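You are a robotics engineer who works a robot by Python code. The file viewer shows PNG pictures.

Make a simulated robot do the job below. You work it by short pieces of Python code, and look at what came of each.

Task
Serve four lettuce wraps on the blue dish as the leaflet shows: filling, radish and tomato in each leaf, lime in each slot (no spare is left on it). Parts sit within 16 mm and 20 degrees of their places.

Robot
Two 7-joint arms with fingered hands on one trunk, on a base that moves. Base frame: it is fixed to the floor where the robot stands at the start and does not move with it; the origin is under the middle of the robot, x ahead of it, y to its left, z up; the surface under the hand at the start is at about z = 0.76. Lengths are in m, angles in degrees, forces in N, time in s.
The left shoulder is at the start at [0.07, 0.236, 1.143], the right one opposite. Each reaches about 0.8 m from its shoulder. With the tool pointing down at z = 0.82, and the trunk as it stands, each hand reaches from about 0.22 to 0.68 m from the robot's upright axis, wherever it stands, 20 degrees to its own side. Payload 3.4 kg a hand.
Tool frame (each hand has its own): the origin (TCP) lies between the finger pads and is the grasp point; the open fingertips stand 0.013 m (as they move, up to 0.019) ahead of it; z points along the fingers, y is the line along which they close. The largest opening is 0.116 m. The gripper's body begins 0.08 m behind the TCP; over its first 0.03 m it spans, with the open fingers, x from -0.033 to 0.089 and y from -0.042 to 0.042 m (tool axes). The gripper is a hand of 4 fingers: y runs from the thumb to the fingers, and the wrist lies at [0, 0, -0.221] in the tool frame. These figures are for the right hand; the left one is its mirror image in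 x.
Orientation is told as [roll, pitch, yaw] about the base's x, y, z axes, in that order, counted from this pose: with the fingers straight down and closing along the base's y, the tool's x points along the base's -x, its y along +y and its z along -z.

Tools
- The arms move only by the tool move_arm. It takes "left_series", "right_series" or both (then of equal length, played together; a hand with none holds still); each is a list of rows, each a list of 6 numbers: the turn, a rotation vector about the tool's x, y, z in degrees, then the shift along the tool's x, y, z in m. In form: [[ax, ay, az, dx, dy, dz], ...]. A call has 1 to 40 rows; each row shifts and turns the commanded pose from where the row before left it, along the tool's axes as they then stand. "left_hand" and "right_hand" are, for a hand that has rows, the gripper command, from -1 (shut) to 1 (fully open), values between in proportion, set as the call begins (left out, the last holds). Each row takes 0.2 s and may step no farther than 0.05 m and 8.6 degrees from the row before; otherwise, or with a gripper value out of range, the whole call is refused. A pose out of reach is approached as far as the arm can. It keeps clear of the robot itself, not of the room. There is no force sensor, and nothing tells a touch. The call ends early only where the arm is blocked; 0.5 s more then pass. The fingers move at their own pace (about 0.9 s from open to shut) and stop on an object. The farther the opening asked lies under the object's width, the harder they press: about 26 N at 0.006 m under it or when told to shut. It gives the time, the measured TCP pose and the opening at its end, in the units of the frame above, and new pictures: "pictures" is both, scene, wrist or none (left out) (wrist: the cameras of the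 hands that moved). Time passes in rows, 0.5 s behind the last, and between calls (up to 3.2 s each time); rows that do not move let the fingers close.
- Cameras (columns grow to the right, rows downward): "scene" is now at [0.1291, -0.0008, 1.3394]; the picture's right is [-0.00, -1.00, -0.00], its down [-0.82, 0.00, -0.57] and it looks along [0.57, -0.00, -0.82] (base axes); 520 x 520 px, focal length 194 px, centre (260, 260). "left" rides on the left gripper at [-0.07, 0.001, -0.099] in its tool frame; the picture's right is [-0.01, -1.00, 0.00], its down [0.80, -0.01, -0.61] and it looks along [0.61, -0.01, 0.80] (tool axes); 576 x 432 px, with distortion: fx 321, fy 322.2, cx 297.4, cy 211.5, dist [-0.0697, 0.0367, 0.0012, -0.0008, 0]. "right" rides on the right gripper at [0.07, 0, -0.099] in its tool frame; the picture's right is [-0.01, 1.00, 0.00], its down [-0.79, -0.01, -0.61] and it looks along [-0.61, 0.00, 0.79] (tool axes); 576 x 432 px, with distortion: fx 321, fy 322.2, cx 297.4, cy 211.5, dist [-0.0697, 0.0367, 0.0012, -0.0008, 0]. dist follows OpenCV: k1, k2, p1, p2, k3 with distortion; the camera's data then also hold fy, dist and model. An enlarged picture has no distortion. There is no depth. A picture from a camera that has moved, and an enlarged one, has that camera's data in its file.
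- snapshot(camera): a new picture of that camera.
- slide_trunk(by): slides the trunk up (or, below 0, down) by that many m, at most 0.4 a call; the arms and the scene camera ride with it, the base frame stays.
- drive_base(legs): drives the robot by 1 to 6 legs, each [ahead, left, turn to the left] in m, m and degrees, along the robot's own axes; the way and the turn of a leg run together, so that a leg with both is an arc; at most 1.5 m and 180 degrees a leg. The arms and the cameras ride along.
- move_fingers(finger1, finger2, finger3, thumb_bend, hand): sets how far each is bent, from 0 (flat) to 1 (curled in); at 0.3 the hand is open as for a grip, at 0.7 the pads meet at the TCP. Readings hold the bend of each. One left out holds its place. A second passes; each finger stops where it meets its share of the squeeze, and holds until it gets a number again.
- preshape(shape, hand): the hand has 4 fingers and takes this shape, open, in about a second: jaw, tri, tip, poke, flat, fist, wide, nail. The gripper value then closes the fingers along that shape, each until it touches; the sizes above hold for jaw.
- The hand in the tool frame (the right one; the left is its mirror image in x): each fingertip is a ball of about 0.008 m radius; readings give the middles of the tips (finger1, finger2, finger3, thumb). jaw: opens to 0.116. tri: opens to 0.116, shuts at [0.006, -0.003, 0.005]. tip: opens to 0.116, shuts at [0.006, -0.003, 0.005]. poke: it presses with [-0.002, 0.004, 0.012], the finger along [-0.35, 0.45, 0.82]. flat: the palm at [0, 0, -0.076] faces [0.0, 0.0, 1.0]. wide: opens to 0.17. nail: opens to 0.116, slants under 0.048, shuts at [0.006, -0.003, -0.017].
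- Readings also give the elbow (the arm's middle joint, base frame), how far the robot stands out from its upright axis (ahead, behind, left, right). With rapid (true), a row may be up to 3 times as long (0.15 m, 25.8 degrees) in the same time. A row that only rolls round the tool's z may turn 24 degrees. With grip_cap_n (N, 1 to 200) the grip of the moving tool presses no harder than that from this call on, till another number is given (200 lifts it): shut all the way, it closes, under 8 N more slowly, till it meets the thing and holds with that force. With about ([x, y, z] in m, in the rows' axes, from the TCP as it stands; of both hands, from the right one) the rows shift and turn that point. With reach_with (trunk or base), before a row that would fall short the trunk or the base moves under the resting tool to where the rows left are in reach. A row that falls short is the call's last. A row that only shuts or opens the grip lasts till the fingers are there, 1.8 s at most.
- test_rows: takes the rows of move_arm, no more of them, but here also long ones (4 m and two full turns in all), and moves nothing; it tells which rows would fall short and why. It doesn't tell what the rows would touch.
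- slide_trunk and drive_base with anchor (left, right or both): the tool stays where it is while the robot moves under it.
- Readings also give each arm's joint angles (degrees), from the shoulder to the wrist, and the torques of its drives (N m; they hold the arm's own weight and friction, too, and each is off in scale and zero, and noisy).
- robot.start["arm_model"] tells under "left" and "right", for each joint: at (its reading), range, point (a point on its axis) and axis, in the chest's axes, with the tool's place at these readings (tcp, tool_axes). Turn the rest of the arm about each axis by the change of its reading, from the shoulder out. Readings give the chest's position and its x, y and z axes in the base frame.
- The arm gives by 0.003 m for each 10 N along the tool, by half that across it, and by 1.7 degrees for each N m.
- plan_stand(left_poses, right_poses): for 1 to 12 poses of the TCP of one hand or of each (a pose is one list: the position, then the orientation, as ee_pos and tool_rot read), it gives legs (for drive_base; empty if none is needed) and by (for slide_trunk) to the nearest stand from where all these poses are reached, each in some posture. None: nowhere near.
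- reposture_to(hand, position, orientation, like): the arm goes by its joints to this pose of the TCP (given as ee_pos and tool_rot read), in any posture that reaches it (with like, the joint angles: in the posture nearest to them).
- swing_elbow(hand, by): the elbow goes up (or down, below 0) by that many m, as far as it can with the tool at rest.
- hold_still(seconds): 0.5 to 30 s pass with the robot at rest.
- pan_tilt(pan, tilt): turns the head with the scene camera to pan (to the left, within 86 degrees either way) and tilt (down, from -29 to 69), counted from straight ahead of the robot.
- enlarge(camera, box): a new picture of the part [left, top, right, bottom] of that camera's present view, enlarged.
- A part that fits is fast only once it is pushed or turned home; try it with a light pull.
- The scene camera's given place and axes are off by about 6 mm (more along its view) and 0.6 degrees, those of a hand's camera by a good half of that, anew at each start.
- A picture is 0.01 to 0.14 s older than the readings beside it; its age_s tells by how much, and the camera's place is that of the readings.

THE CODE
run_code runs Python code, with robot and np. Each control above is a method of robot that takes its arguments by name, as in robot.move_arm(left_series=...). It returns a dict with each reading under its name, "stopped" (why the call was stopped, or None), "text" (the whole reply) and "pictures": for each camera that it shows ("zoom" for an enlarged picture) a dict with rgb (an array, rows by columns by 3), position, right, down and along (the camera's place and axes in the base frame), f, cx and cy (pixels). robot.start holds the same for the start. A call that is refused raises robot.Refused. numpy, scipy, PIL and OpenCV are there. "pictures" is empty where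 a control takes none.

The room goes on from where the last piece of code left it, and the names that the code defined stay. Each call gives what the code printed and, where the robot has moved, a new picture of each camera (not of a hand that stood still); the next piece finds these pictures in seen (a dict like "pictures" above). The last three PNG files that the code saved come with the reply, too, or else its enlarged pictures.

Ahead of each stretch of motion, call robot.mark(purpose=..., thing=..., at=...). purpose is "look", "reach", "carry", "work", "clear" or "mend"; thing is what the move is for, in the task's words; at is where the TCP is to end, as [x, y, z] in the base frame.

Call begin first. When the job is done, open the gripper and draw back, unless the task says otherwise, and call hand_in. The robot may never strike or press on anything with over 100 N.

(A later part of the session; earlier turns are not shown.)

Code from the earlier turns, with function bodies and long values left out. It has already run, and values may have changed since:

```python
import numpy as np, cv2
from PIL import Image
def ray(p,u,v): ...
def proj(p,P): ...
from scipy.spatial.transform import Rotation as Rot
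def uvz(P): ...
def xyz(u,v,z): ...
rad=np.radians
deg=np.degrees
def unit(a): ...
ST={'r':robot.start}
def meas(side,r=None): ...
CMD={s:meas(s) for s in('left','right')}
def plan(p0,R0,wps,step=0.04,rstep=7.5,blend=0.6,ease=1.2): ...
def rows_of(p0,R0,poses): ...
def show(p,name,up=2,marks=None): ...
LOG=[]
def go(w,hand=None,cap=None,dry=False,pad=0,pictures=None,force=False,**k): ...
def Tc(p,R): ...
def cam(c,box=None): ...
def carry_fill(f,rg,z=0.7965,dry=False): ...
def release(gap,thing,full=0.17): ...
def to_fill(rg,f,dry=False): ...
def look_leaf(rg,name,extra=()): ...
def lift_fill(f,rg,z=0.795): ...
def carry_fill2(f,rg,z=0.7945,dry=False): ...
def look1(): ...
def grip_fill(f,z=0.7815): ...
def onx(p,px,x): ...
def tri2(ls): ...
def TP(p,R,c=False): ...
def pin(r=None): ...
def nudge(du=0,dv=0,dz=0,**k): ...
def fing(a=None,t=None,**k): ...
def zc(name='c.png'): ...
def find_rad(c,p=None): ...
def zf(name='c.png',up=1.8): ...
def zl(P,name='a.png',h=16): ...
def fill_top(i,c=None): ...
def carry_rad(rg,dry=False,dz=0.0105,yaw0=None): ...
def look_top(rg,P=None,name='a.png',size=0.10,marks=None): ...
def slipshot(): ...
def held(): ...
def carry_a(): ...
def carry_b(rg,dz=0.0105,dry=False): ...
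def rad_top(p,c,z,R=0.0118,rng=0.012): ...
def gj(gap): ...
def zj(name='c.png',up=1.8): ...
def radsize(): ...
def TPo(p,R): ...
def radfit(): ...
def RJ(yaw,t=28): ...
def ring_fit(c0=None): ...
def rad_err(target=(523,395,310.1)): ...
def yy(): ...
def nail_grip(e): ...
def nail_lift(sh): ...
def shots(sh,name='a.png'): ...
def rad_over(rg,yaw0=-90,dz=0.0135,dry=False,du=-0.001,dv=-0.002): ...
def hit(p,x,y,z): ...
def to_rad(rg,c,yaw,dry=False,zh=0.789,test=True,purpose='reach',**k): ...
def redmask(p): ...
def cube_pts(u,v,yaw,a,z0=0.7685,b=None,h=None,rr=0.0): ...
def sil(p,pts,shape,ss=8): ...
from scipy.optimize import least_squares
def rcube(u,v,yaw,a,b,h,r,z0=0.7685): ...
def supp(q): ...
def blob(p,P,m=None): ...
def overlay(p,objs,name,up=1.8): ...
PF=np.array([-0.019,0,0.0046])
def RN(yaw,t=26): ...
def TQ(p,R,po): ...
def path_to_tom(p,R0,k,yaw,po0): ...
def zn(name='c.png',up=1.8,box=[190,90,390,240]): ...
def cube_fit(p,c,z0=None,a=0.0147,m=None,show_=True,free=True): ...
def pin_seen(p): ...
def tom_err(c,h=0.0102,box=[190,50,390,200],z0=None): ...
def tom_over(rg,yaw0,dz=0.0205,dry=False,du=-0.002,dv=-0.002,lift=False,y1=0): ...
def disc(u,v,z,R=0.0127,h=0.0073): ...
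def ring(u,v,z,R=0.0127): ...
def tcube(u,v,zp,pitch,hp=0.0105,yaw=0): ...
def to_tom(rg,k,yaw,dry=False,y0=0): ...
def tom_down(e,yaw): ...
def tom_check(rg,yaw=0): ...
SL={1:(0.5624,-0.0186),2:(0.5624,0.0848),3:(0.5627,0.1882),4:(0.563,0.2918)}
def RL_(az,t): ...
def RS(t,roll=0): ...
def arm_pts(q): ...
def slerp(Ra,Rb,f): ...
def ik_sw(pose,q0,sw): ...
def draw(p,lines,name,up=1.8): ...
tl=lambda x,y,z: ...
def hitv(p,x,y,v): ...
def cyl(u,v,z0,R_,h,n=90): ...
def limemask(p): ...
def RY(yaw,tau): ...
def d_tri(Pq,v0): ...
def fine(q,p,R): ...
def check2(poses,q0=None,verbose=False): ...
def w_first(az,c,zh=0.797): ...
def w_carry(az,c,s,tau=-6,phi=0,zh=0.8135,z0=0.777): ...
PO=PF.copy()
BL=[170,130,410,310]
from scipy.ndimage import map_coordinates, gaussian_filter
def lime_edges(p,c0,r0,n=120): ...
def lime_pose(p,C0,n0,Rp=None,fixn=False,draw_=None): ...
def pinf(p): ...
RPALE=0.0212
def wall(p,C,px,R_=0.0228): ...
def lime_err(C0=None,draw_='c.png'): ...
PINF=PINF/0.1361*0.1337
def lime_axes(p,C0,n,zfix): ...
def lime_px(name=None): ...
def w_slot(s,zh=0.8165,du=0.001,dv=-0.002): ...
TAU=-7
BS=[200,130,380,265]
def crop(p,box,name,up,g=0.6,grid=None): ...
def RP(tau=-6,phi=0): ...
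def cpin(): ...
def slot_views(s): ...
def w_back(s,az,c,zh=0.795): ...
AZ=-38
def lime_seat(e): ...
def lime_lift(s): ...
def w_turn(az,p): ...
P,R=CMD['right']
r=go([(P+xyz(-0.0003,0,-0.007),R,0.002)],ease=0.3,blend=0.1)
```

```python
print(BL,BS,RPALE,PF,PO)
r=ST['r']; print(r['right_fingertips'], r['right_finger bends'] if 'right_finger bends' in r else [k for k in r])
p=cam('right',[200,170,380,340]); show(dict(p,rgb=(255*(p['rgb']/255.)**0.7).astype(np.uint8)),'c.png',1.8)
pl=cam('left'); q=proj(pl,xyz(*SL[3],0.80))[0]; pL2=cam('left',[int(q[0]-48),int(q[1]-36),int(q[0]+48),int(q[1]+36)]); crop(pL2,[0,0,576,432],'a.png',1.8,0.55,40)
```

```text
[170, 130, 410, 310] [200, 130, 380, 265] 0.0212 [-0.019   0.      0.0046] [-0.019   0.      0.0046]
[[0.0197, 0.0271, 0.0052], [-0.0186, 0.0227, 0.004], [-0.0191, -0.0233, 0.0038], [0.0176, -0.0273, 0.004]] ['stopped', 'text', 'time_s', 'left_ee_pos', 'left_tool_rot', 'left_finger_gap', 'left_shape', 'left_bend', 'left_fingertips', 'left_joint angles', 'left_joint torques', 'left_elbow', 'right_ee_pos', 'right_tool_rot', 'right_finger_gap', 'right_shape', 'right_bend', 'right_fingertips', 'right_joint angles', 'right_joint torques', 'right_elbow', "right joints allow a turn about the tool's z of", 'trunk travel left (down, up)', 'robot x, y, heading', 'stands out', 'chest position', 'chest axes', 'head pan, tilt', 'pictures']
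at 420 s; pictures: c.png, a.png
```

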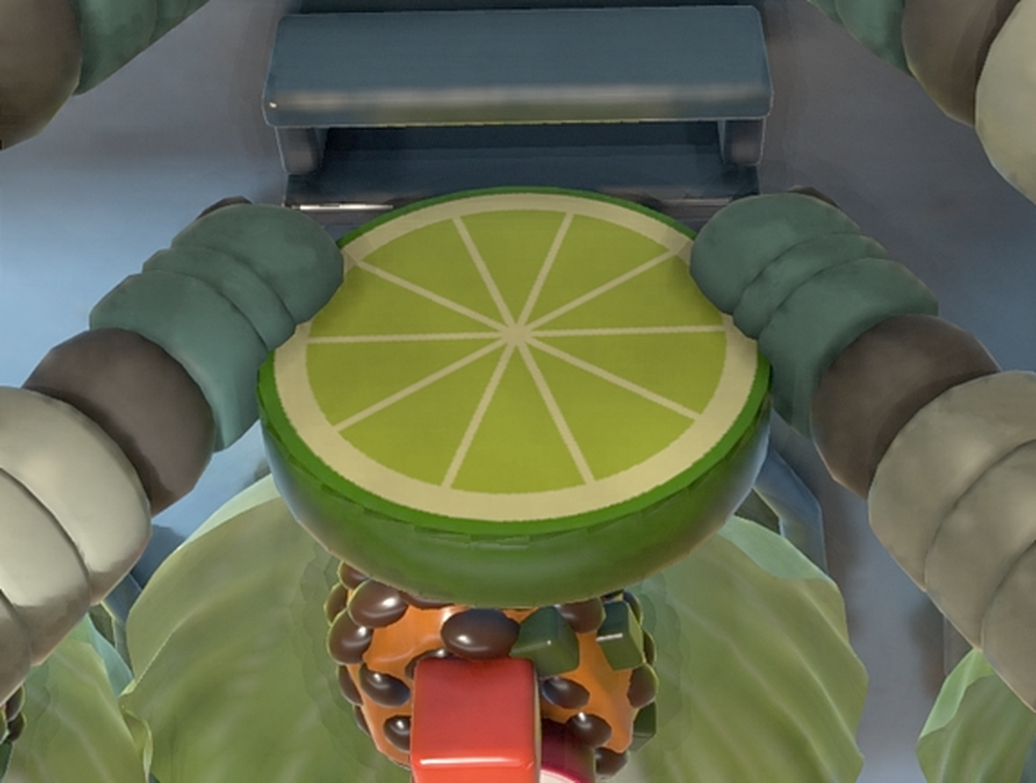

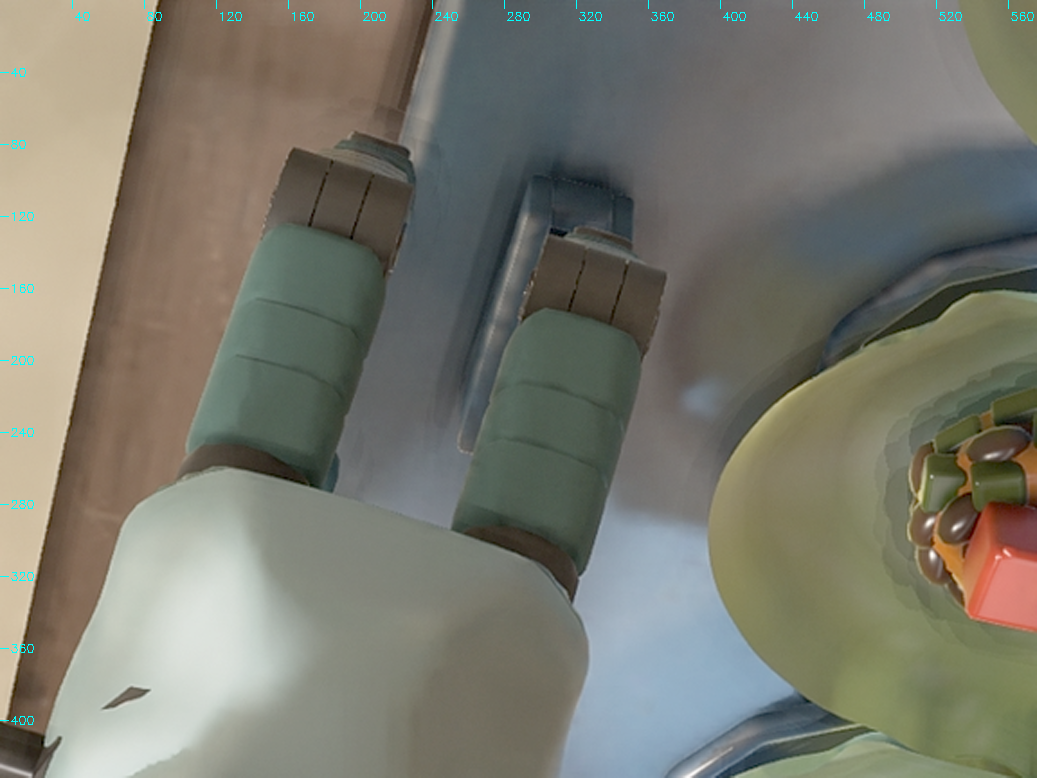

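```python
p=cam('right',[200,170,380,340]); print(p['rgb'].shape,p['f'])
im=gaussian_filter(p['rgb'].astype(np.float32),(0.8,0.8,0)); 
def edges2(p,c0,ax,ay,n=160):
    im=gaussian_filter(p['rgb'].astype(np.float32),(0.8,0.8,0)); f=im[...,0]/(im[...,1]+6); out=[]
    for a_ in np.linspace(0,2*np.pi,n,endpoint=False):
        rr=np.arange(0.55,1.35,0.002); xs=c0[0]+rr*ax*np.cos(a_); ys=c0[1]+rr*ay*np.sin(a_)
        v=map_coordinates(f,[ys,xs],order=1,mode='nearest'); b_=map_coordinates(im[...,2]/(im[...,1]+6),[ys,xs],order=1,mode='nearest')
        k=np.nonzero((v[1:]<0.74)&(v[:-1]>=0.74))[0]
        if len(k)==0: continue
        k=k[0]
        if k<24 or b_[max(k-30,0):k-6].max()<0.55 or b_[k+6:k+14].min()>0.55: continue
        out.append((xs[k],ys[k]))
    return np.array(out)
def fit_disc(p,E,C0,n0,Rp=RPALE):
    o=np.array(p['position']); D=np.array([ray(p,*e_)[1] for e_ in E]); a1=unit(np.cross(n0,p['right'])); a2=np.cross(n0,a1)
    def f(x):
        nn=unit(n0+a1*x[3]+a2*x[4]); Cc=C0+x[:3]/1e3; X=o+D*(((Cc-o)@nn)/(D@nn))[:,None]
        return np.r_[(np.linalg.norm(X-Cc,axis=1)-Rp)*1e3,x[3:]*0.05]
    s=least_squares(f,np.zeros(5),loss='cauchy',f_scale=0.1); return C0+s.x[:3]/1e3,unit(n0+a1*s.x[3]+a2*s.x[4]),np.median(np.abs(s.fun[:-2]))
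E=edges2(p,(286,198),133,90); print(len(E))
C,n,res=fit_disc(p,E,pinf(p)+xyz(0,0,0.008),xyz(-1,0,-0.05)); print('face centre',uvz(C),'n',uvz(n),res,'pin(cam)',uvz(pinf(p)),'C-pin',uvz(C-pinf(p))*1e3)
imd=cv2.resize(p['rgb'],None,fx=1.8,fy=1.8)
for e_ in E: cv2.circle(imd,tuple(((e_+0.5)*1.8).round().astype(int)),1,(255,0,255),-1)
cv2.drawMarker(imd,tuple(((proj(p,C)[0]+0.5)*1.8).round().astype(int)),(255,0,0),cv2.MARKER_CROSS,14)
# rail edges
for nm,(x,y) in dict(front_inner=(520,123),front_outer=(520,92),rear_inner=(330,203),rear_outer=(300,222)).items():
    X=hit(p,(x/1.8,y/1.8),0.785) if False else None
Image.fromarray(imd).save('c.png')
```

```text
(435, 576, 3) 815.2
90
face centre [0.5631 0.1873 0.8073] n [-0.9915  0.0022 -0.1304] 0.020299416861989036 pin(cam) [0.5625 0.1873 0.8007] C-pin [0.5762 0.0023 6.5339]
at 420 s; pictures: c.png
```

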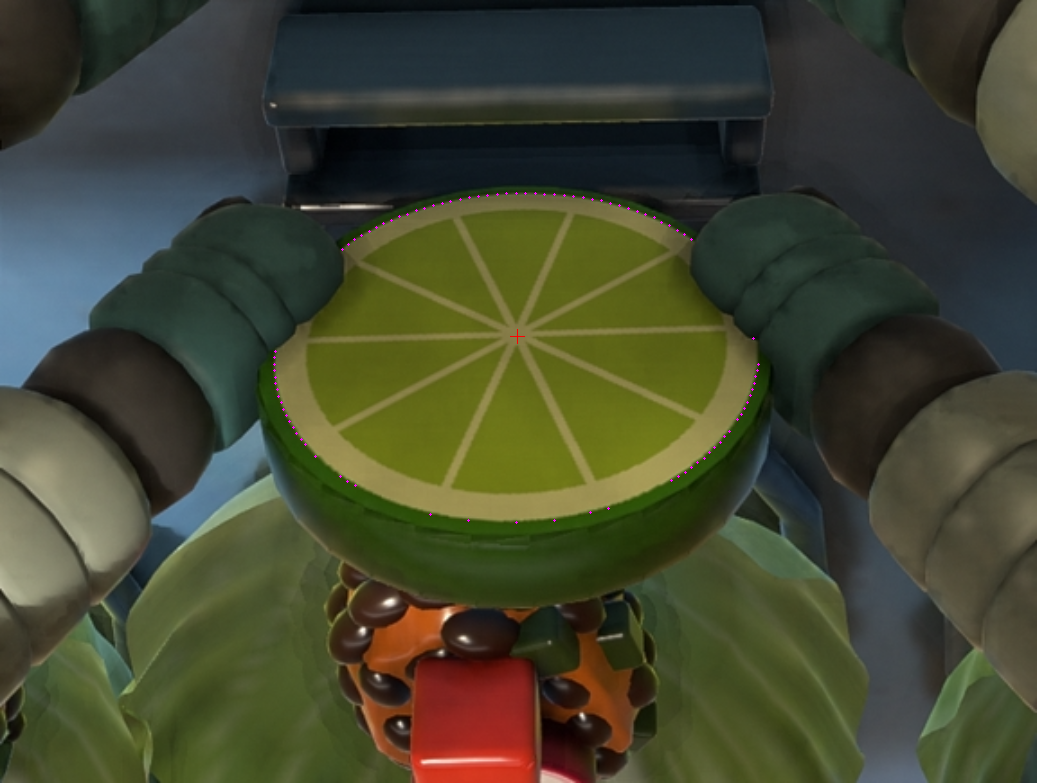

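```python
print(PINF)
r=ST['r']; P,R=meas('right'); print(r['right_bend'])
o=np.array(p['position'])
imd=cv2.resize((255*(p['rgb']/255.)**0.7).astype(np.uint8),None,fx=1.8,fy=1.8)
for t in r['right_fingertips']:
    X=pinf(p)+R@(np.array(t)-PF); q=proj(p,X)[0]; d=(X-o)@p['along']; print(np.round(uvz(X),4),q,d)
    cv2.circle(imd,tuple(((q+0.5)*1.8).round().astype(int)),int(0.008*p['f']/d*1.8),(255,0,0),1)
for nm,(x,y) in dict(front_inner=(520,123),front_outer=(520,92),rear_inner=(330,203),rear_outer=(300,222),fl=(270,124),fr=(768,117)).items():
    print(nm,np.round(hit(p,x/1.8,y/1.8,0.785),4))
print('lime depth',(C-o)@p['along'])
Image.fromarray(imd).save('c.png')
for L in LOG[-4:]: print(L[4]['time_s'],L[4]['right_fingertips'],L[4]['right_bend'],L[4]['right_finger_gap'])
```

```text
[-0.0033  0.0078  0.1337]
[0.57, 0.59, 0.6, 0.56]
[0.5243 0.2146 0.7957] [477.7241 -69.3926] 0.11043718081493384
[0.5621 0.21   0.8014] [426.2184 152.2326] 0.13267604528136112
[0.5625 0.164  0.8015] [144.6064 158.5768] 0.13343523300300927
[0.526  0.1602 0.7969] [ 78.6318 -45.3548] 0.11147865437372759
front_inner [0.5578 0.1876 0.785 ]
front_outer [0.5539 0.1878 0.785 ]
rear_inner [0.5682 0.1679 0.785 ]
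rear_outer [0.5709 0.1645 0.785 ]
fl [0.5574 0.1635 0.785 ]
fr [0.5576 0.2115 0.785 ]
lime depth 0.1293973283706477
416.4 [[0.0197, 0.0271, 0.0052], [-0.0182, 0.0274, 0.005], [-0.0191, -0.0272, 0.0043], [0.0176, -0.0273, 0.004]] [0.57, 0.57, 0.57, 0.56] 0.0391
417.0 [[0.0197, 0.0271, 0.0052], [-0.0182, 0.0274, 0.005], [-0.0191, -0.0272, 0.0043], [0.0176, -0.0273, 0.004]] [0.57, 0.57, 0.57, 0.56] 0.0391
418.3 [[0.0197, 0.0271, 0.0052], [-0.0189, 0.027, 0.0042], [-0.0188, -0.0279, 0.0046], [0.0176, -0.0273, 0.004]] [0.57, 0.57, 0.57, 0.56] 0.0391
419.9 [[0.0197, 0.0271, 0.0052], [-0.0186, 0.0227, 0.004], [-0.0191, -0.0233, 0.0038], [0.0176, -0.0273, 0.004]] [0.57, 0.59, 0.6, 0.56] 0.0373
at 420 s; pictures: c.png
```

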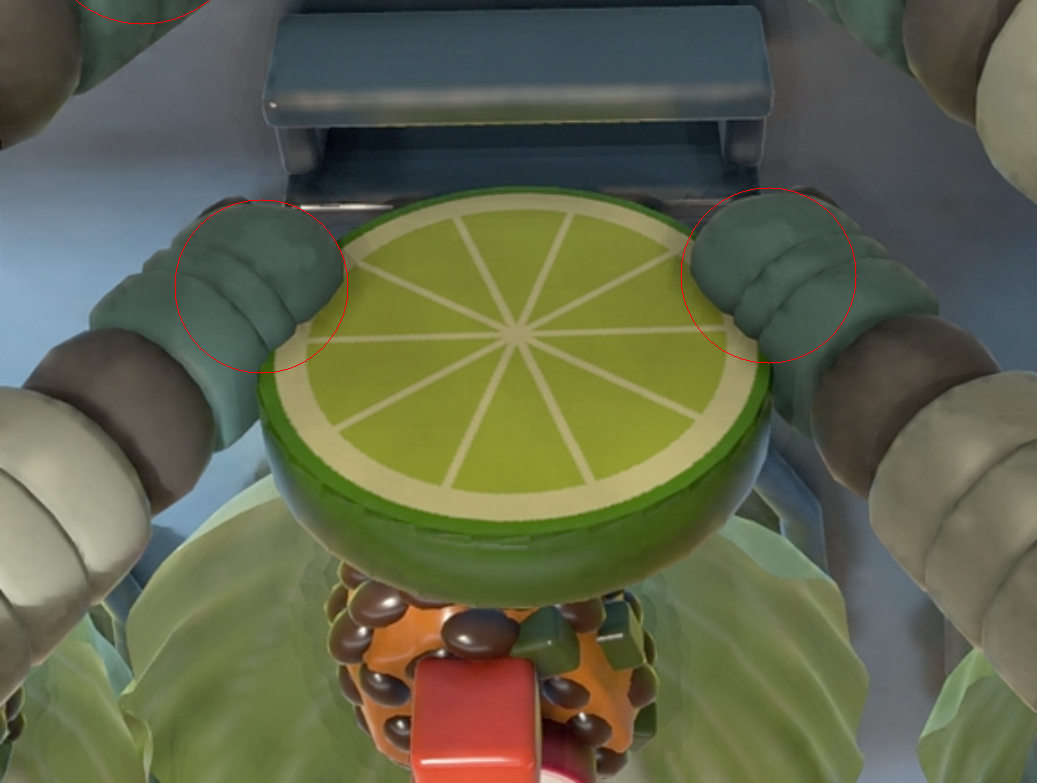

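```python
P,R=CMD['right']; Pm,Rm=meas('right')
# bottom front edge of the lime in tool axes
dn=unit(np.array([0,0,-1.])-n*(-n[2])); Bb=C+dn*0.023; print('bottom front',uvz(Bb))
Bt=Rm.T@(Bb-pinf(p))+PF; nt=Rm.T@n; print('in tool',Bt,nt)
B0=P+R@Bt
ax=xyz(0,1,0); R1=Rot.from_rotvec(ax*rad(7.3)).as_matrix()@R; print('new n',uvz(R1@nt))
Rh=Rot.from_rotvec(ax*rad(2)).as_matrix()@R
w=[(B0+xyz(0,0,0.0035)-R@Bt,R,0.002),(B0+xyz(-0.002,0,0.0045)-Rh@Bt,Rh,0.004),(B0+xyz(-0.0072,0,0.004)-R1@Bt,R1,0.004)]
poses=plan(P,R,w,step=0.004,rstep=3,blend=0.3,ease=0.5); check2(poses,verbose=True)
```

```text
bottom front [0.5661 0.1873 0.7845]
in tool [-0.0206 -0.      0.0212] [ 0.9999 -0.0013  0.012 ]
new n [-1.     -0.0013 -0.0068]
[0.564 0.186 0.8  ] [  67.   47. -102.  103.   59.  -67.    9.] [ 15.  96. 107. 127.] sw 94
[0.563 0.186 0.802] [  68.   47. -102.  103.   60.  -67.    8.] [ 16.  96. 109. 127.] sw 94
[0.562 0.186 0.803] [  68.   47. -102.  102.   63.  -67.    6.] [ 24.  98. 112. 125.] sw 94
[0.56  0.186 0.803] [  68.   47. -101.  101.   67.  -67.    3.] [ 35.  99. 114. 121.] sw 94
[0.558 0.186 0.803] [  68.   47. -100.   99.   70.  -67.    1.] [ 41. 100. 115. 114.] sw 94
rows 5 leaflet 15(r0) brace 96(r0) floor 107(r0) shelf 114 margin 41 maxdq 4 [  68.   47. -100.   99.   70.  -67.    1.] sw 94
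at 420 s; pictures: none, as the robot has not moved
```

```python
robot.mark(purpose='mend',thing='lime slice into a slot',at=list(w[-1][0]))
r=go(w,step=0.004,rstep=3,blend=0.3,ease=0.5); print(pin(),r['right_fingertips'],r['right_bend'])
def lime_now(n0=None,c0=(286,198),name='c.png'):
    p=cam('right',[200,170,380,340]); E=edges2(p,c0,133,90)
    C,n,res=fit_disc(p,E,pinf(p)+xyz(0,0,0.0065),xyz(-1,0,0) if n0 is None else n0); dn=unit(np.array([0,0,-1.])+n*n[2]); Bb=C+dn*0.023
    print(len(E),'face centre',uvz(C),'n',uvz(n),round(res,3),'C-pin',np.round(uvz(C-pinf(p))*1e3,1),'bottom front',uvz(Bb))
    crop(p,[0,0,576,432],name,1.8,0.6,40); return p,C,n,Bb
p,C,n,Bb=lime_now(); slot_views(3);
```

```text
rows 5 min leaflet 23 mm (row 0), shelf 122 mm (row 4), joint margin 41; end swivel 94 [  68.   47. -100.   99.   70.  -67.    1.]
t 421.7 stopped None | tcp uvz [0.5407 0.1897 0.8095] rpy [0.2, 0.4, 6.8] gap 0.0387 q [67.6, 47.3, -99.6, 99.7, 69.7, -67.4, 0.9] elbow [ 0.5187 -0.0881  1.1575] chest [0.0608, 0.1289, 1.2405]
   cmd-meas mm [-1.1 -3.5 -1.8] deg [-0.19 -0.12  0.2 ]
   swivel 94
[0.5596 0.1897 0.8048] [[0.0197, 0.0271, 0.0052], [-0.0184, 0.0271, 0.005], [-0.0194, -0.0276, 0.0051], [0.0176, -0.0273, 0.004]] [0.57, 0.57, 0.57, 0.56]
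57 face centre [0.5778 0.1885 0.7903] n [-0.939   0.0286 -0.3426] 0.073 C-pin [ 21.    0.1 -14.9] bottom front [0.5857 0.1882 0.7687]
at 422 s; pictures: scene, right, c.png, a.png, b.png
```

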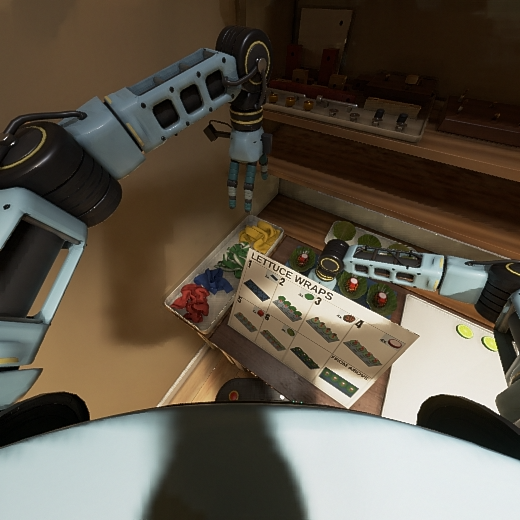

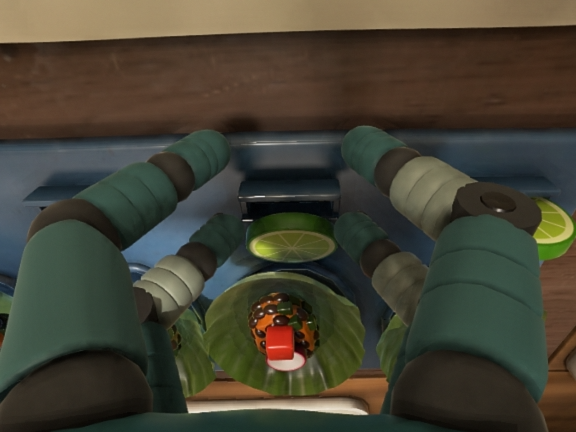

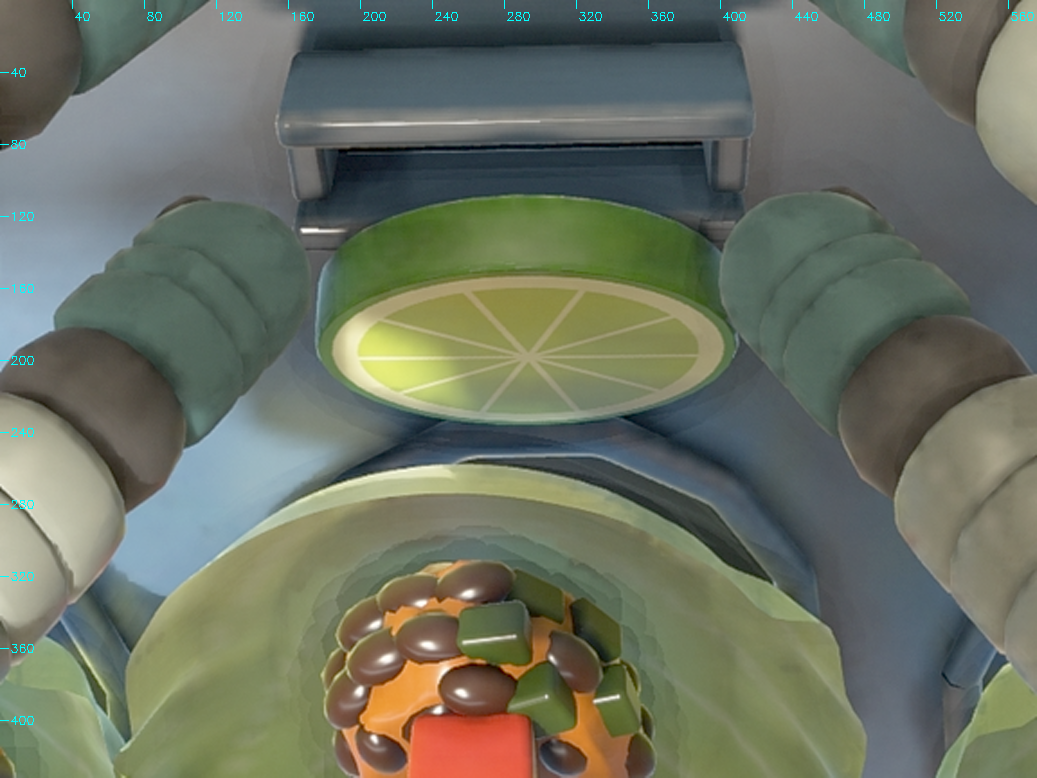

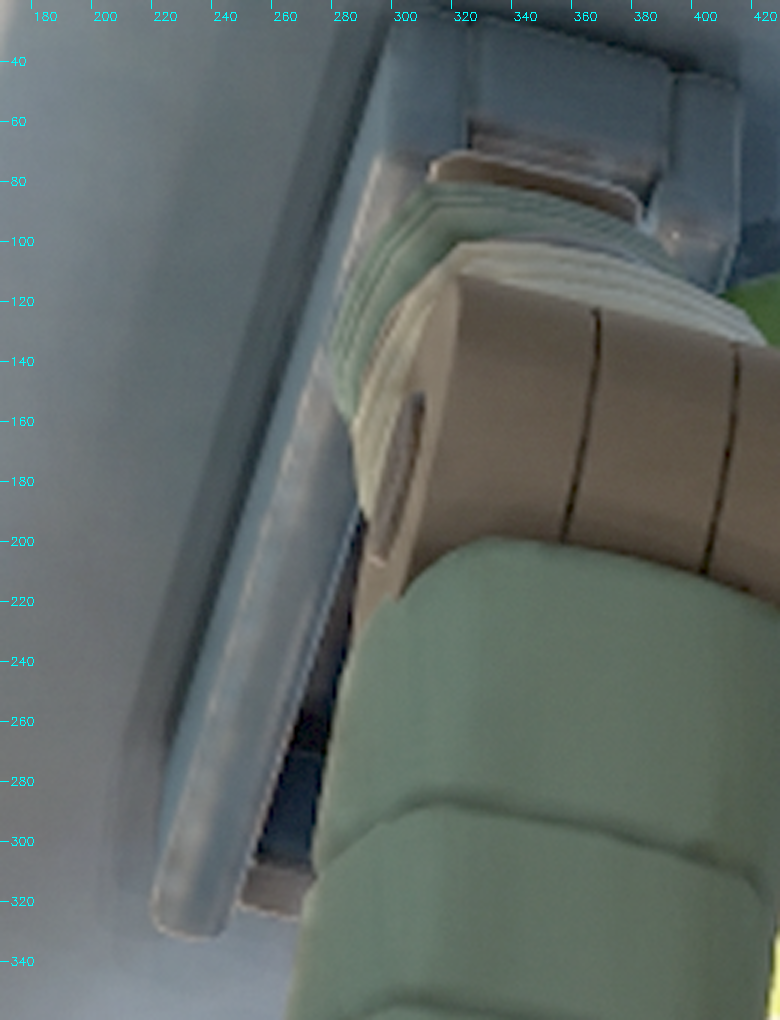

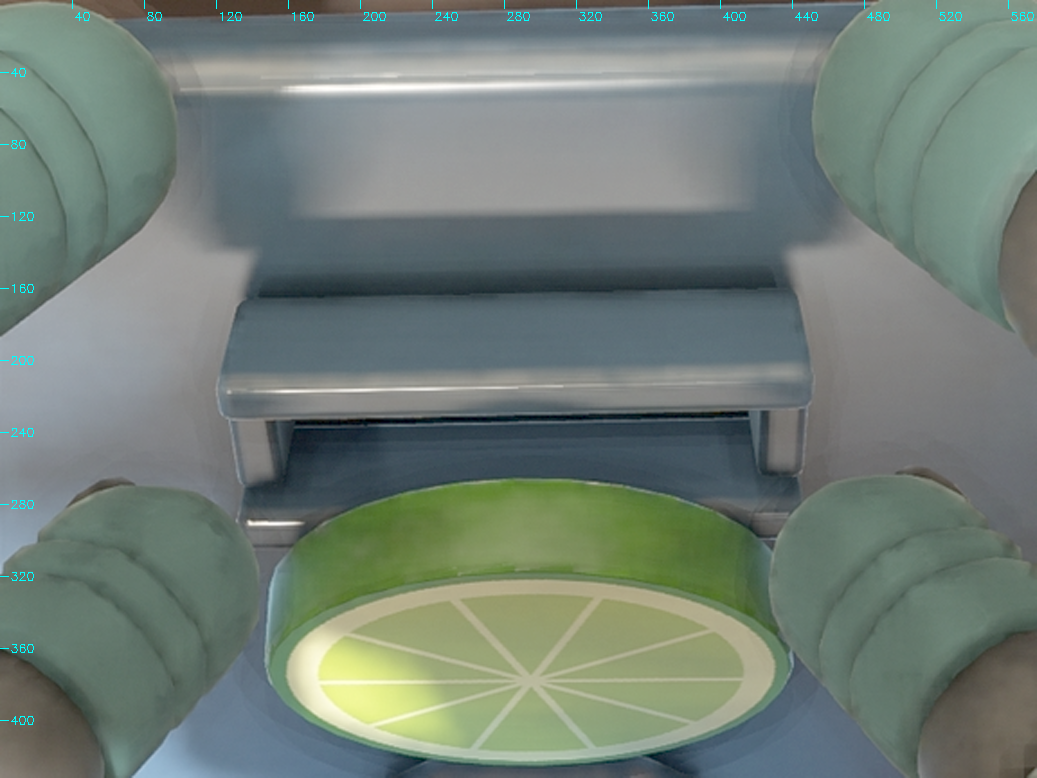

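```python
p=cam('right',[230,195,350,285]); 
im=gaussian_filter(p['rgb'].astype(np.float32),(1,1,0))
crop(p,[0,0,576,432],'c.png',1.8,0.6,40)
pl=cam('left'); q=proj(pl,xyz(0.58,0.188,0.79))[0]; pL2=cam('left',[int(q[0]-48),int(q[1]-36),int(q[0]+48),int(q[1]+36)]); crop(pL2,[0,0,576,432],'a.png',1.8,0.55,40)
```

```text
at 422 s; pictures: c.png, a.png
```

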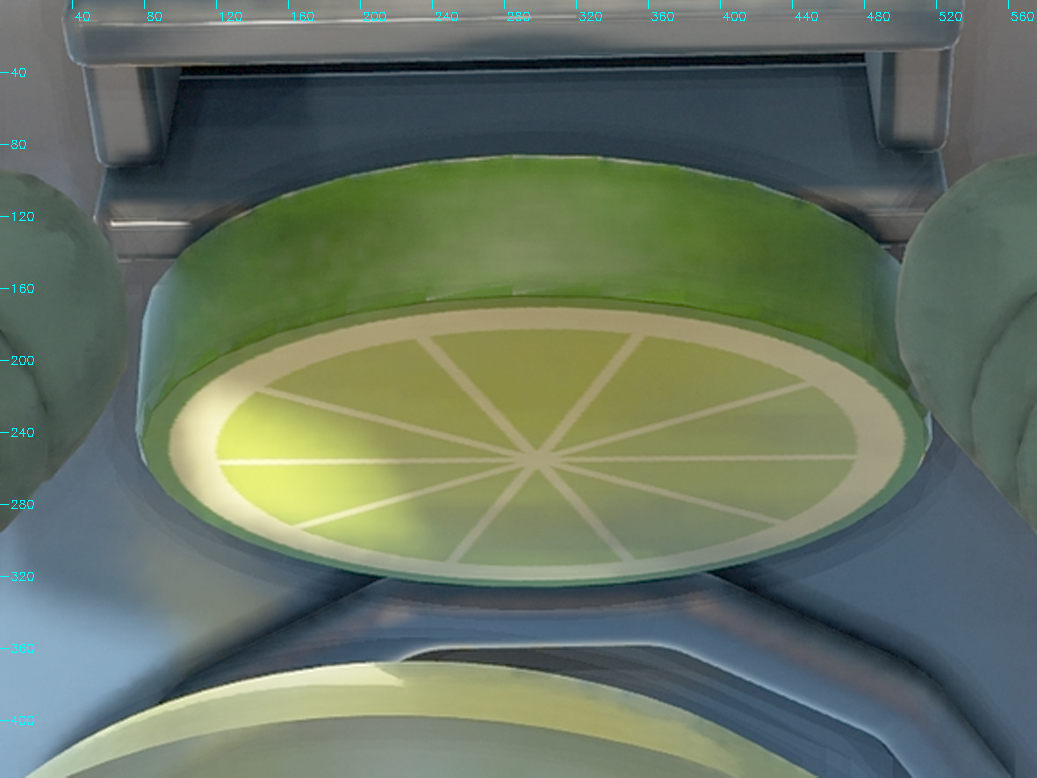

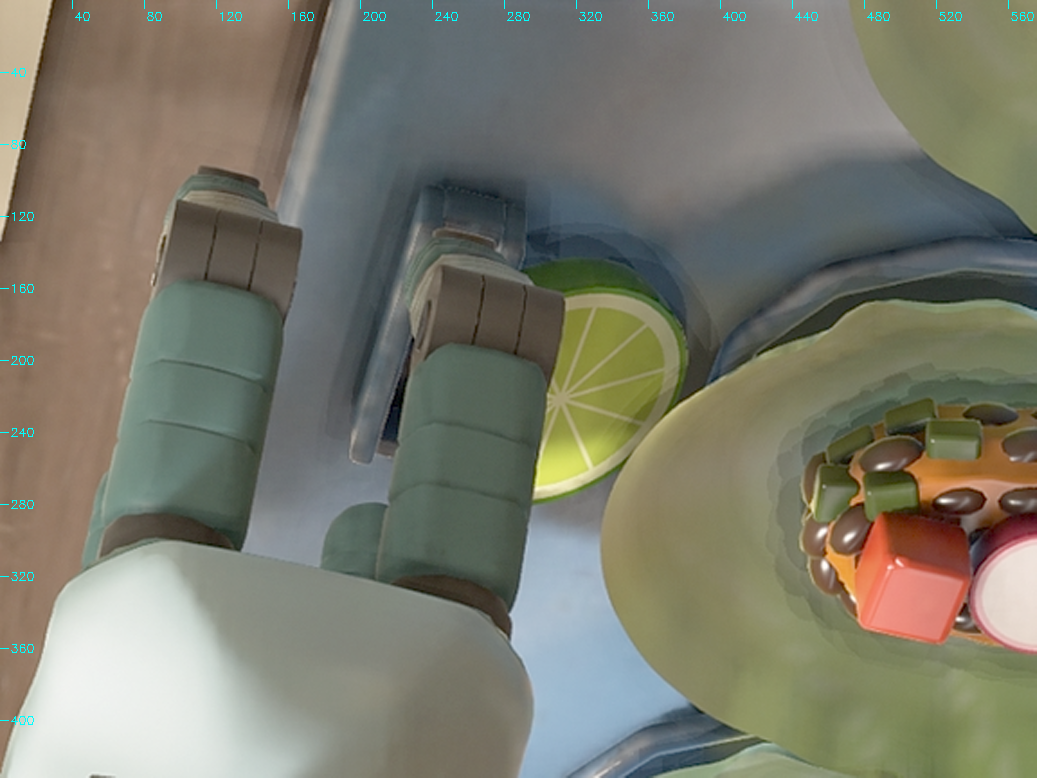

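```python
def tri2(p1,q1,p2,q2):
    o1,d1=ray(p1,*q1); o2,d2=ray(p2,*q2); A=np.stack([d1,-d2],1); t=np.linalg.lstsq(A,o2-o1,rcond=None)[0]; X1=o1+d1*t[0]; X2=o2+d2*t[1]; return (X1+X2)/2,np.linalg.norm(X1-X2),X1
d2s=lambda x,y,k=1.8:((x+0.5)/k-0.5,(y+0.5)/k-0.5)
X,er,X1=tri2(p,d2s(537,459),pL2,d2s(561,399)); print(uvz(X),er,uvz(X1))
E=np.array([d2s(*q) for q in [(168,445),(906,440),(540,307),(540,580),(400,316),(680,316),(250,365),(830,363),(235,518),(845,510),(400,568),(680,566)]])
def refine(p,E,c0):
    im=gaussian_filter(p['rgb'].astype(np.float32)[...,0],1.0); (cx,cy),(a_,b_),an=cv2.fitEllipse(E.astype(np.float32)); out=[]
    t_=rad(an); Rm_=np.array([[np.cos(t_),-np.sin(t_)],[np.sin(t_),np.cos(t_)]])
    for s_ in np.linspace(0,2*np.pi,120,endpoint=False):
        q=np.array([cx,cy])+Rm_@[a_/2*np.cos(s_),b_/2*np.sin(s_)]; nn=unit(Rm_@[np.cos(s_)/a_,np.sin(s_)/b_]); tt=np.arange(-4,4,0.1)
        v=map_coordinates(im,[q[1]+nn[1]*tt,q[0]+nn[0]*tt],order=1,mode='nearest'); g=np.gradient(v); k=g.argmin()
        if 3<k<len(tt)-4: out.append(q+nn*tt[k])
    return np.array(out)
E2=refine(p,E,None); print(len(E2))
C,n,res=fit_disc(p,E2,X,xyz(0.7,0,0.7)); print('face centre',uvz(C),'n',uvz(n),res,'hub px',proj(p,C)[0],d2s(537,459),'tilt from flat',deg(np.arccos(n[2])))
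up=unit(np.array([0,0,1.])-n*n[2])
for nm,v_ in dict(top_upperface=C+up*0.023,top_lowerface=C+up*0.023-n*0.008,bot_upperface=C-up*0.023,bot_lowerface=C-up*0.023-n*0.008,mid=C-n*0.004).items(): print(nm,uvz(v_))
for nm,(x,y) in dict(front_inner=(520,58),rear_inner=(140,213),rear_outer=(140,259),fl=(70,62),fr=(960,45)).items(): print(nm,np.round(hit(p,*d2s(x,y),0.785),4))
print('pin cam',uvz(pinf(p)),'pin',pin(),'cpin',cpin())
print('leaf front',tri2(p,d2s(420,662),pL2,d2s(601,540))[:2], uvz(tri2(p,d2s(420,662),pL2,d2s(601,540))[0]))
```

```text
[0.5857 0.1874 0.7865] 0.0028022548168392678 [0.5849 0.1883 0.7857]
120
face centre [0.5808 0.1885 0.7902] n [ 0.4296 -0.0004  0.903 ] 0.027295040650599303 hub px [298.0348 254.9824] (298.1111111111111, 254.77777777777777) tilt from flat 25.442461148303103
top_upperface [0.56   0.1885 0.8001]
top_lowerface [0.5566 0.1885 0.7929]
bot_upperface [0.6016 0.1885 0.7803]
bot_lowerface [0.5981 0.1885 0.7731]
mid [0.5791 0.1885 0.7866]
front_inner [0.5561 0.1883 0.785 ]
rear_inner [0.5662 0.1665 0.785 ]
rear_outer [0.5695 0.1661 0.785 ]
fl [0.5557 0.1639 0.785 ]
fr [0.5558 0.2121 0.785 ]
pin cam [0.5568 0.1883 0.8051] pin [0.5596 0.1897 0.8048] cpin [0.5585 0.1862 0.803 ]
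leaf front (array([0.5681, 0.2482, 0.8002]), np.float64(0.01301400577940532)) [0.5941 0.1772 0.8002]
at 422 s; pictures: none, as the robot has not moved
```

```python
Cmid=C-n*0.004; NL3=n.copy(); print(uvz(Cmid))
ph=cam('right'); pl=cam('left')
pz=cam('right',[200,260,380,395]); crop(pz,[0,0,576,432],'b.png',1.8,0.6,40)
q=proj(pl,xyz(0.64,0.188,0.81))[0]; pL3=cam('left',[int(q[0]-48),int(q[1]-36),int(q[0]+48),int(q[1]+36)]); crop(pL3,[0,0,576,432],'a.png',1.8,0.55,40)
pb=cam('right',BS)
for y in (5,25,50,60,100): print('dish rim',y,np.round(hit(pb,288,y,0.777),4),np.round(hit(pb,288,y,0.773),4))
for tau in (0,-5,-10,-12,-14):
    w=[TP((0.579,0.186,0.805),RP(tau,0)),TP((0.579,0.186,0.7866),RP(tau,0))]
    print('tau',tau,end=' '); qg=check2(plan(*CMD['right'],w))
for be in (40,45,50,55,60):
    w=[TP((0.575,0.186,0.815),RP(0,0)),TP((0.563,0.186,0.815),RP(be,0)),TP((0.563,0.186,0.801),RP(be,0))]
    ps=plan(*CMD['right'],w); print('beta',be,end=' '); check2(ps); print('    ',robot.test_rows(right_series=rows_of(*CMD['right'],ps))['text'].split('\n')[0], 'tool z',np.round(uvz(ps[-1][1][:,2]),3))
```

```text
[0.5791 0.1885 0.7866]
dish rim 5 [0.5247 0.1892 0.777 ] [0.5264 0.1891 0.773 ]
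dish rim 25 [0.5276 0.1891 0.777 ] [0.5293 0.189  0.773 ]
dish rim 50 [0.5312 0.189  0.777 ] [0.5331 0.1888 0.773 ]
dish rim 60 [0.5328 0.1889 0.777 ] [0.5346 0.1888 0.773 ]
dish rim 100 [0.539  0.1887 0.777 ] [0.541  0.1886 0.773 ]
tau 0 rows 3 leaflet 47(r0) brace 101(r0) floor 99(r2) shelf 97 margin 46 maxdq 3 [  66.   45. -100.   93.   70.  -65.   -3.] sw 95
tau -5 rows 3 leaflet 39(r2) brace 100(r0) floor 95(r2) shelf 115 margin 45 maxdq 4 [  66.   46. -102.   97.   63.  -65.    3.] sw 95
tau -10 rows 4 leaflet 16(r3) brace 92(r3) floor 90(r3) shelf 118 margin 43 maxdq 6 [  66.   45. -103.   99.   55.  -65.    9.] sw 95
tau -12 rows 4 leaflet 7(r3) brace 87(r3) floor 88(r3) shelf 120 margin 42 maxdq 7 [  66.   45. -104.  100.   52.  -66.   12.] sw 95
tau -14 rows 4 leaflet -1(r3) brace 82(r3) floor 84(r3) shelf 121 margin 42 maxdq 8 [  66.   45. -104.  101.   49.  -67.   14.] sw 95
beta 40 rows 8 leaflet 46(r0) brace 102(r0) floor 82(r7) shelf 21 margin 24 maxdq 10 [ 62.  30. -89.  48. 111. -91. -44.] sw 92
     every row is in reach tool z [-0.643 -0.    -0.766]
beta 45 rows 9 leaflet 45(r0) brace 102(r0) floor 74(r8) shelf 20 margin 18 maxdq 13 [ 62.  23. -89.  34. 113. -97. -51.] sw 92
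     every row is in reach tool z [-0.707 -0.    -0.707]
beta 50 rows 9 leaflet 16(r8) brace 98(r8) floor 65(r8) shelf 18 margin -15 maxdq 33 [  61.   -1.  -92.  -13.  113. -109.  -72.] sw -85
     right hand would fall short: row 9 (row 9: the arm is stretched; short by 0.006 m and 1.0 degrees; the last pose is in reach with the trunk moved by -0.15 m; with reach_with the robot looks for a place from which the rows are in reach) tool z [-0.766 -0.    -0.643]
beta 55 rows 10 leaflet -40(r9) brace 67(r9) floor 57(r9) shelf 18 margin -96 maxdq 297 [ 34. -24. -41. -56. 179. -94. -86.] sw -150
     right hand would fall short: row 9, 10 (row 9: the arm is stretched; short by 0.005 m and 4.0 degrees; the last pose is in reach with the trunk moved by -0.2 m; with reach_with the robot looks for a place from which the rows are in reach) tool z [-0.819 -0.    -0.574]
beta 60 rows 11 leaflet -26(r9) brace 56(r9) floor 48(r10) shelf 19 margin -1884 maxdq 1673 [1104.  462.  205.  406. -621. -249. 2056.] sw -140
     right hand would fall short: row 9, 10, 11 (row 9: the arm is stretched; short by 0.0 m and 5.0 degrees; the last pose is in reach with the trunk moved by -0.1 m; with reach_with the robot looks for a place from which the rows are in reach) tool z [-0.866 -0.    -0.5  ]
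at 422 s; pictures: scene, b.png, a.png
```

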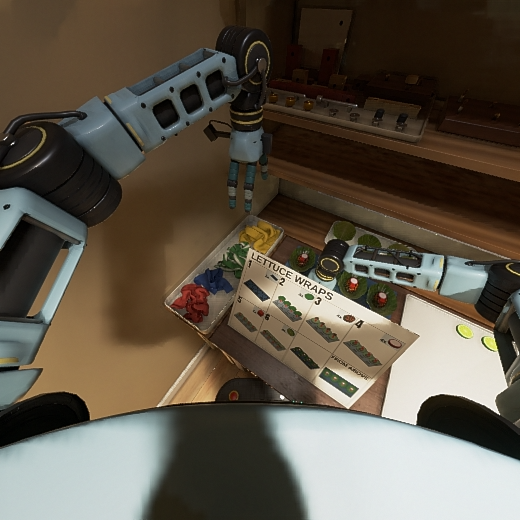

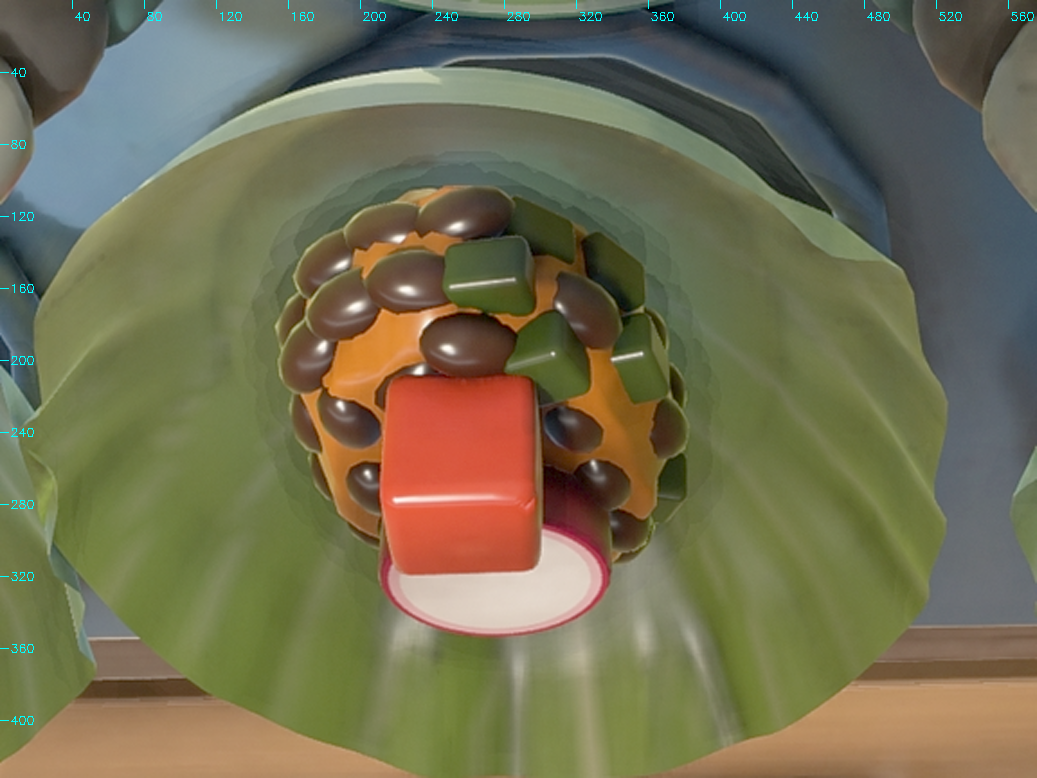

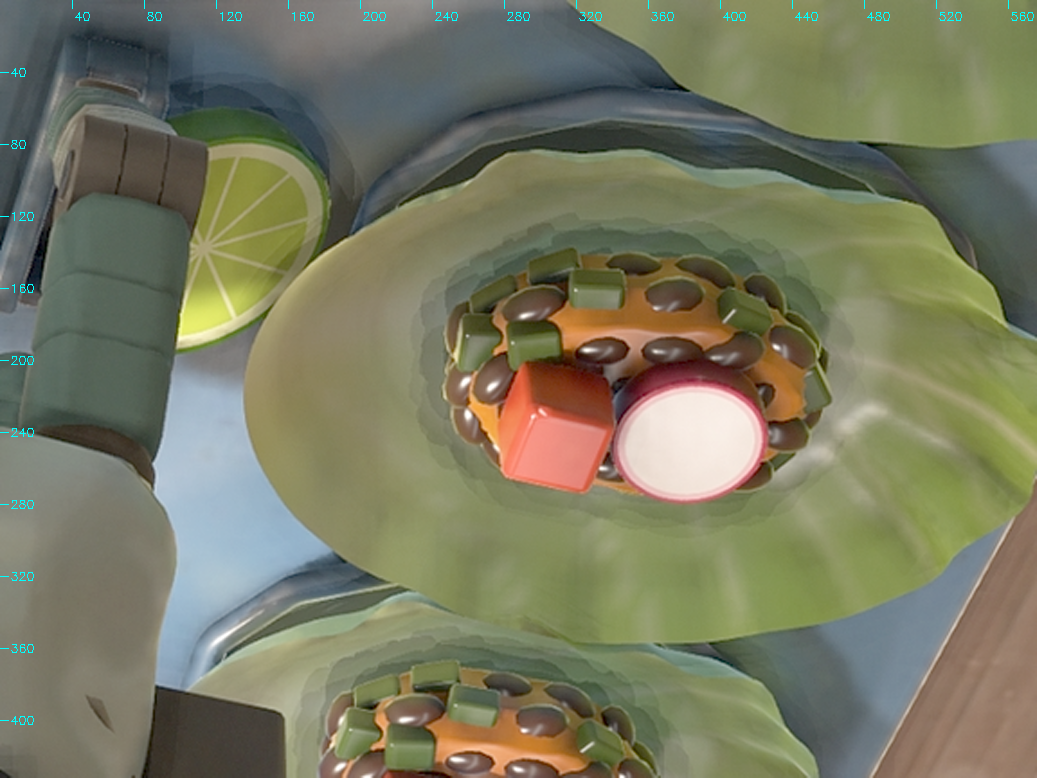

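```python
print('AZ',AZ)
p=cam('right',BL); P,R=CMD['right']; Pm,Rm=meas('right')
off=uvz(pinf(p))-pin(); print('cam pin - meas pin',off, 'meas-cmd',pin()-cpin())
Rg=RP(8,0); tgt=uvz(Cmid)-off-np.array([0.0005,0.0025,0.0005]); print(tgt)
c0=cpin()
w=[(*TP(c0+[0.003,0,0.001],RP(1,0)),0.003),(*TP(tgt+[0,0,0.012],Rg),0.012),(*TP(tgt+[0,0,0.002],Rg),0.006)]
check2(plan(P,R,w,step=0.012,rstep=5,blend=0.3,ease=0.7))
robot.mark(purpose='mend',thing='lime slice that slipped onto the dish',at=list(w[-1][0]))
r=go(w,hand=gj(0.056),cap=200,step=0.012,rstep=5,blend=0.3,ease=0.7); print(pin(),r['right_fingertips'])
def lime_fit(C0,n0,name='c.png',box=BL):
    p=cam('right',box); a1=unit(np.cross(n0,p['right'])); a2=np.cross(n0,a1); C=np.array(C0); n=np.array(n0)
    im=gaussian_filter(p['rgb'].astype(np.float32)[...,2],2.0); q=proj(p,C)[0]; x0,y0=int(q[0]),int(q[1]); sub=im[y0-22:y0+23,x0-22:x0+23]; k=np.unravel_index(sub.argmax(),sub.shape); hub=np.array([x0-22+k[1],y0-22+k[0]])
    E=proj(p,np.array([C+RPALE*(a1*np.cos(t)+a2*np.sin(t)) for t in np.linspace(0,6.28,24)]))+hub-q
    for it in range(3):
        E=refine(p,E,None); C,n,res=fit_disc(p,E,C,n); E0=E; a1=unit(np.cross(n,p['right'])); a2=np.cross(n,a1)
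        E=proj(p,np.array([C+RPALE*(a1*np.cos(t)+a2*np.sin(t)) for t in np.linspace(0,6.28,24)]))
    e=C-n*0.004-pinf(p); print('face',uvz(C),'n',uvz(n),'res %.3f'%res,'mid-pin',np.round(uvz(e)*1e3,1),'along n %.1f'%(e@n*1e3))
    imd=cv2.resize((255*(p['rgb']/255.)**0.7).astype(np.uint8),None,fx=1.8,fy=1.8,interpolation=cv2.INTER_CUBIC)
    for e_ in E0: cv2.circle(imd,tuple(((e_+0.5)*1.8).round().astype(int)),1,(255,0,255),-1)
    cv2.drawMarker(imd,tuple(((proj(p,C)[0]+0.5)*1.8).round().astype(int)),(255,0,0),cv2.MARKER_CROSS,14); cv2.drawMarker(imd,tuple(((proj(p,pinf(p))[0]+0.5)*1.8).round().astype(int)),(0,0,255),cv2.MARKER_CROSS,14)
    Image.fromarray(imd).save(name); return e,C,n
def left_at(X,name='a.png',h=48):
    pl=cam('left'); q=proj(pl,X)[0]; pz=cam('left',[int(q[0]-h),int(q[1]-h*0.75),int(q[0]+h),int(q[1]+h*0.75)]); crop(pz,[0,0,576,432],name,1.8,0.55,40); return pz
e,C,n=lime_fit(C,NL3); left_at(C);
```

```text
AZ -38
cam pin - meas pin [-0.0028 -0.0013  0.0004] meas-cmd [0.0011 0.0035 0.0017]
[0.5814 0.1873 0.7857]
rows 6 leaflet 43(r0) brace 100(r0) floor 99(r5) shelf 59 margin 45 maxdq 6 [ 66.  44. -97.  86.  82. -67. -14.] sw 94
rows 6 min leaflet 47 mm (row 0), shelf 77 mm (row 3), joint margin 45; end swivel 94 [ 66.  44. -97.  86.  82. -67. -14.]
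t 423.3 stopped None | tcp uvz [0.5651 0.1896 0.7962] rpy [0.0, 8.3, 6.6] gap 0.0557 q [65.8, 44.0, -96.6, 86.2, 81.4, -67.6, -13.2] elbow [ 0.5173 -0.074   1.1477] chest [0.061, 0.1291, 1.2405]
   cmd-meas mm [-1.9 -2.3 -1.3] deg [ 0.04 -0.3   0.4 ]
   swivel 94
[0.5833 0.1895 0.7889] [[0.0196, 0.036, 0.0051], [-0.0185, 0.036, 0.0047], [-0.0189, -0.0355, 0.0047], [0.0181, -0.0359, 0.0037]]
face [0.5831 0.1879 0.7908] n [0.4289 0.0007 0.9034] res 0.034 mid-pin [ 0.5 -1.1 -2.9] along n -2.4
at 423 s; pictures: scene, right, c.png, a.png
```

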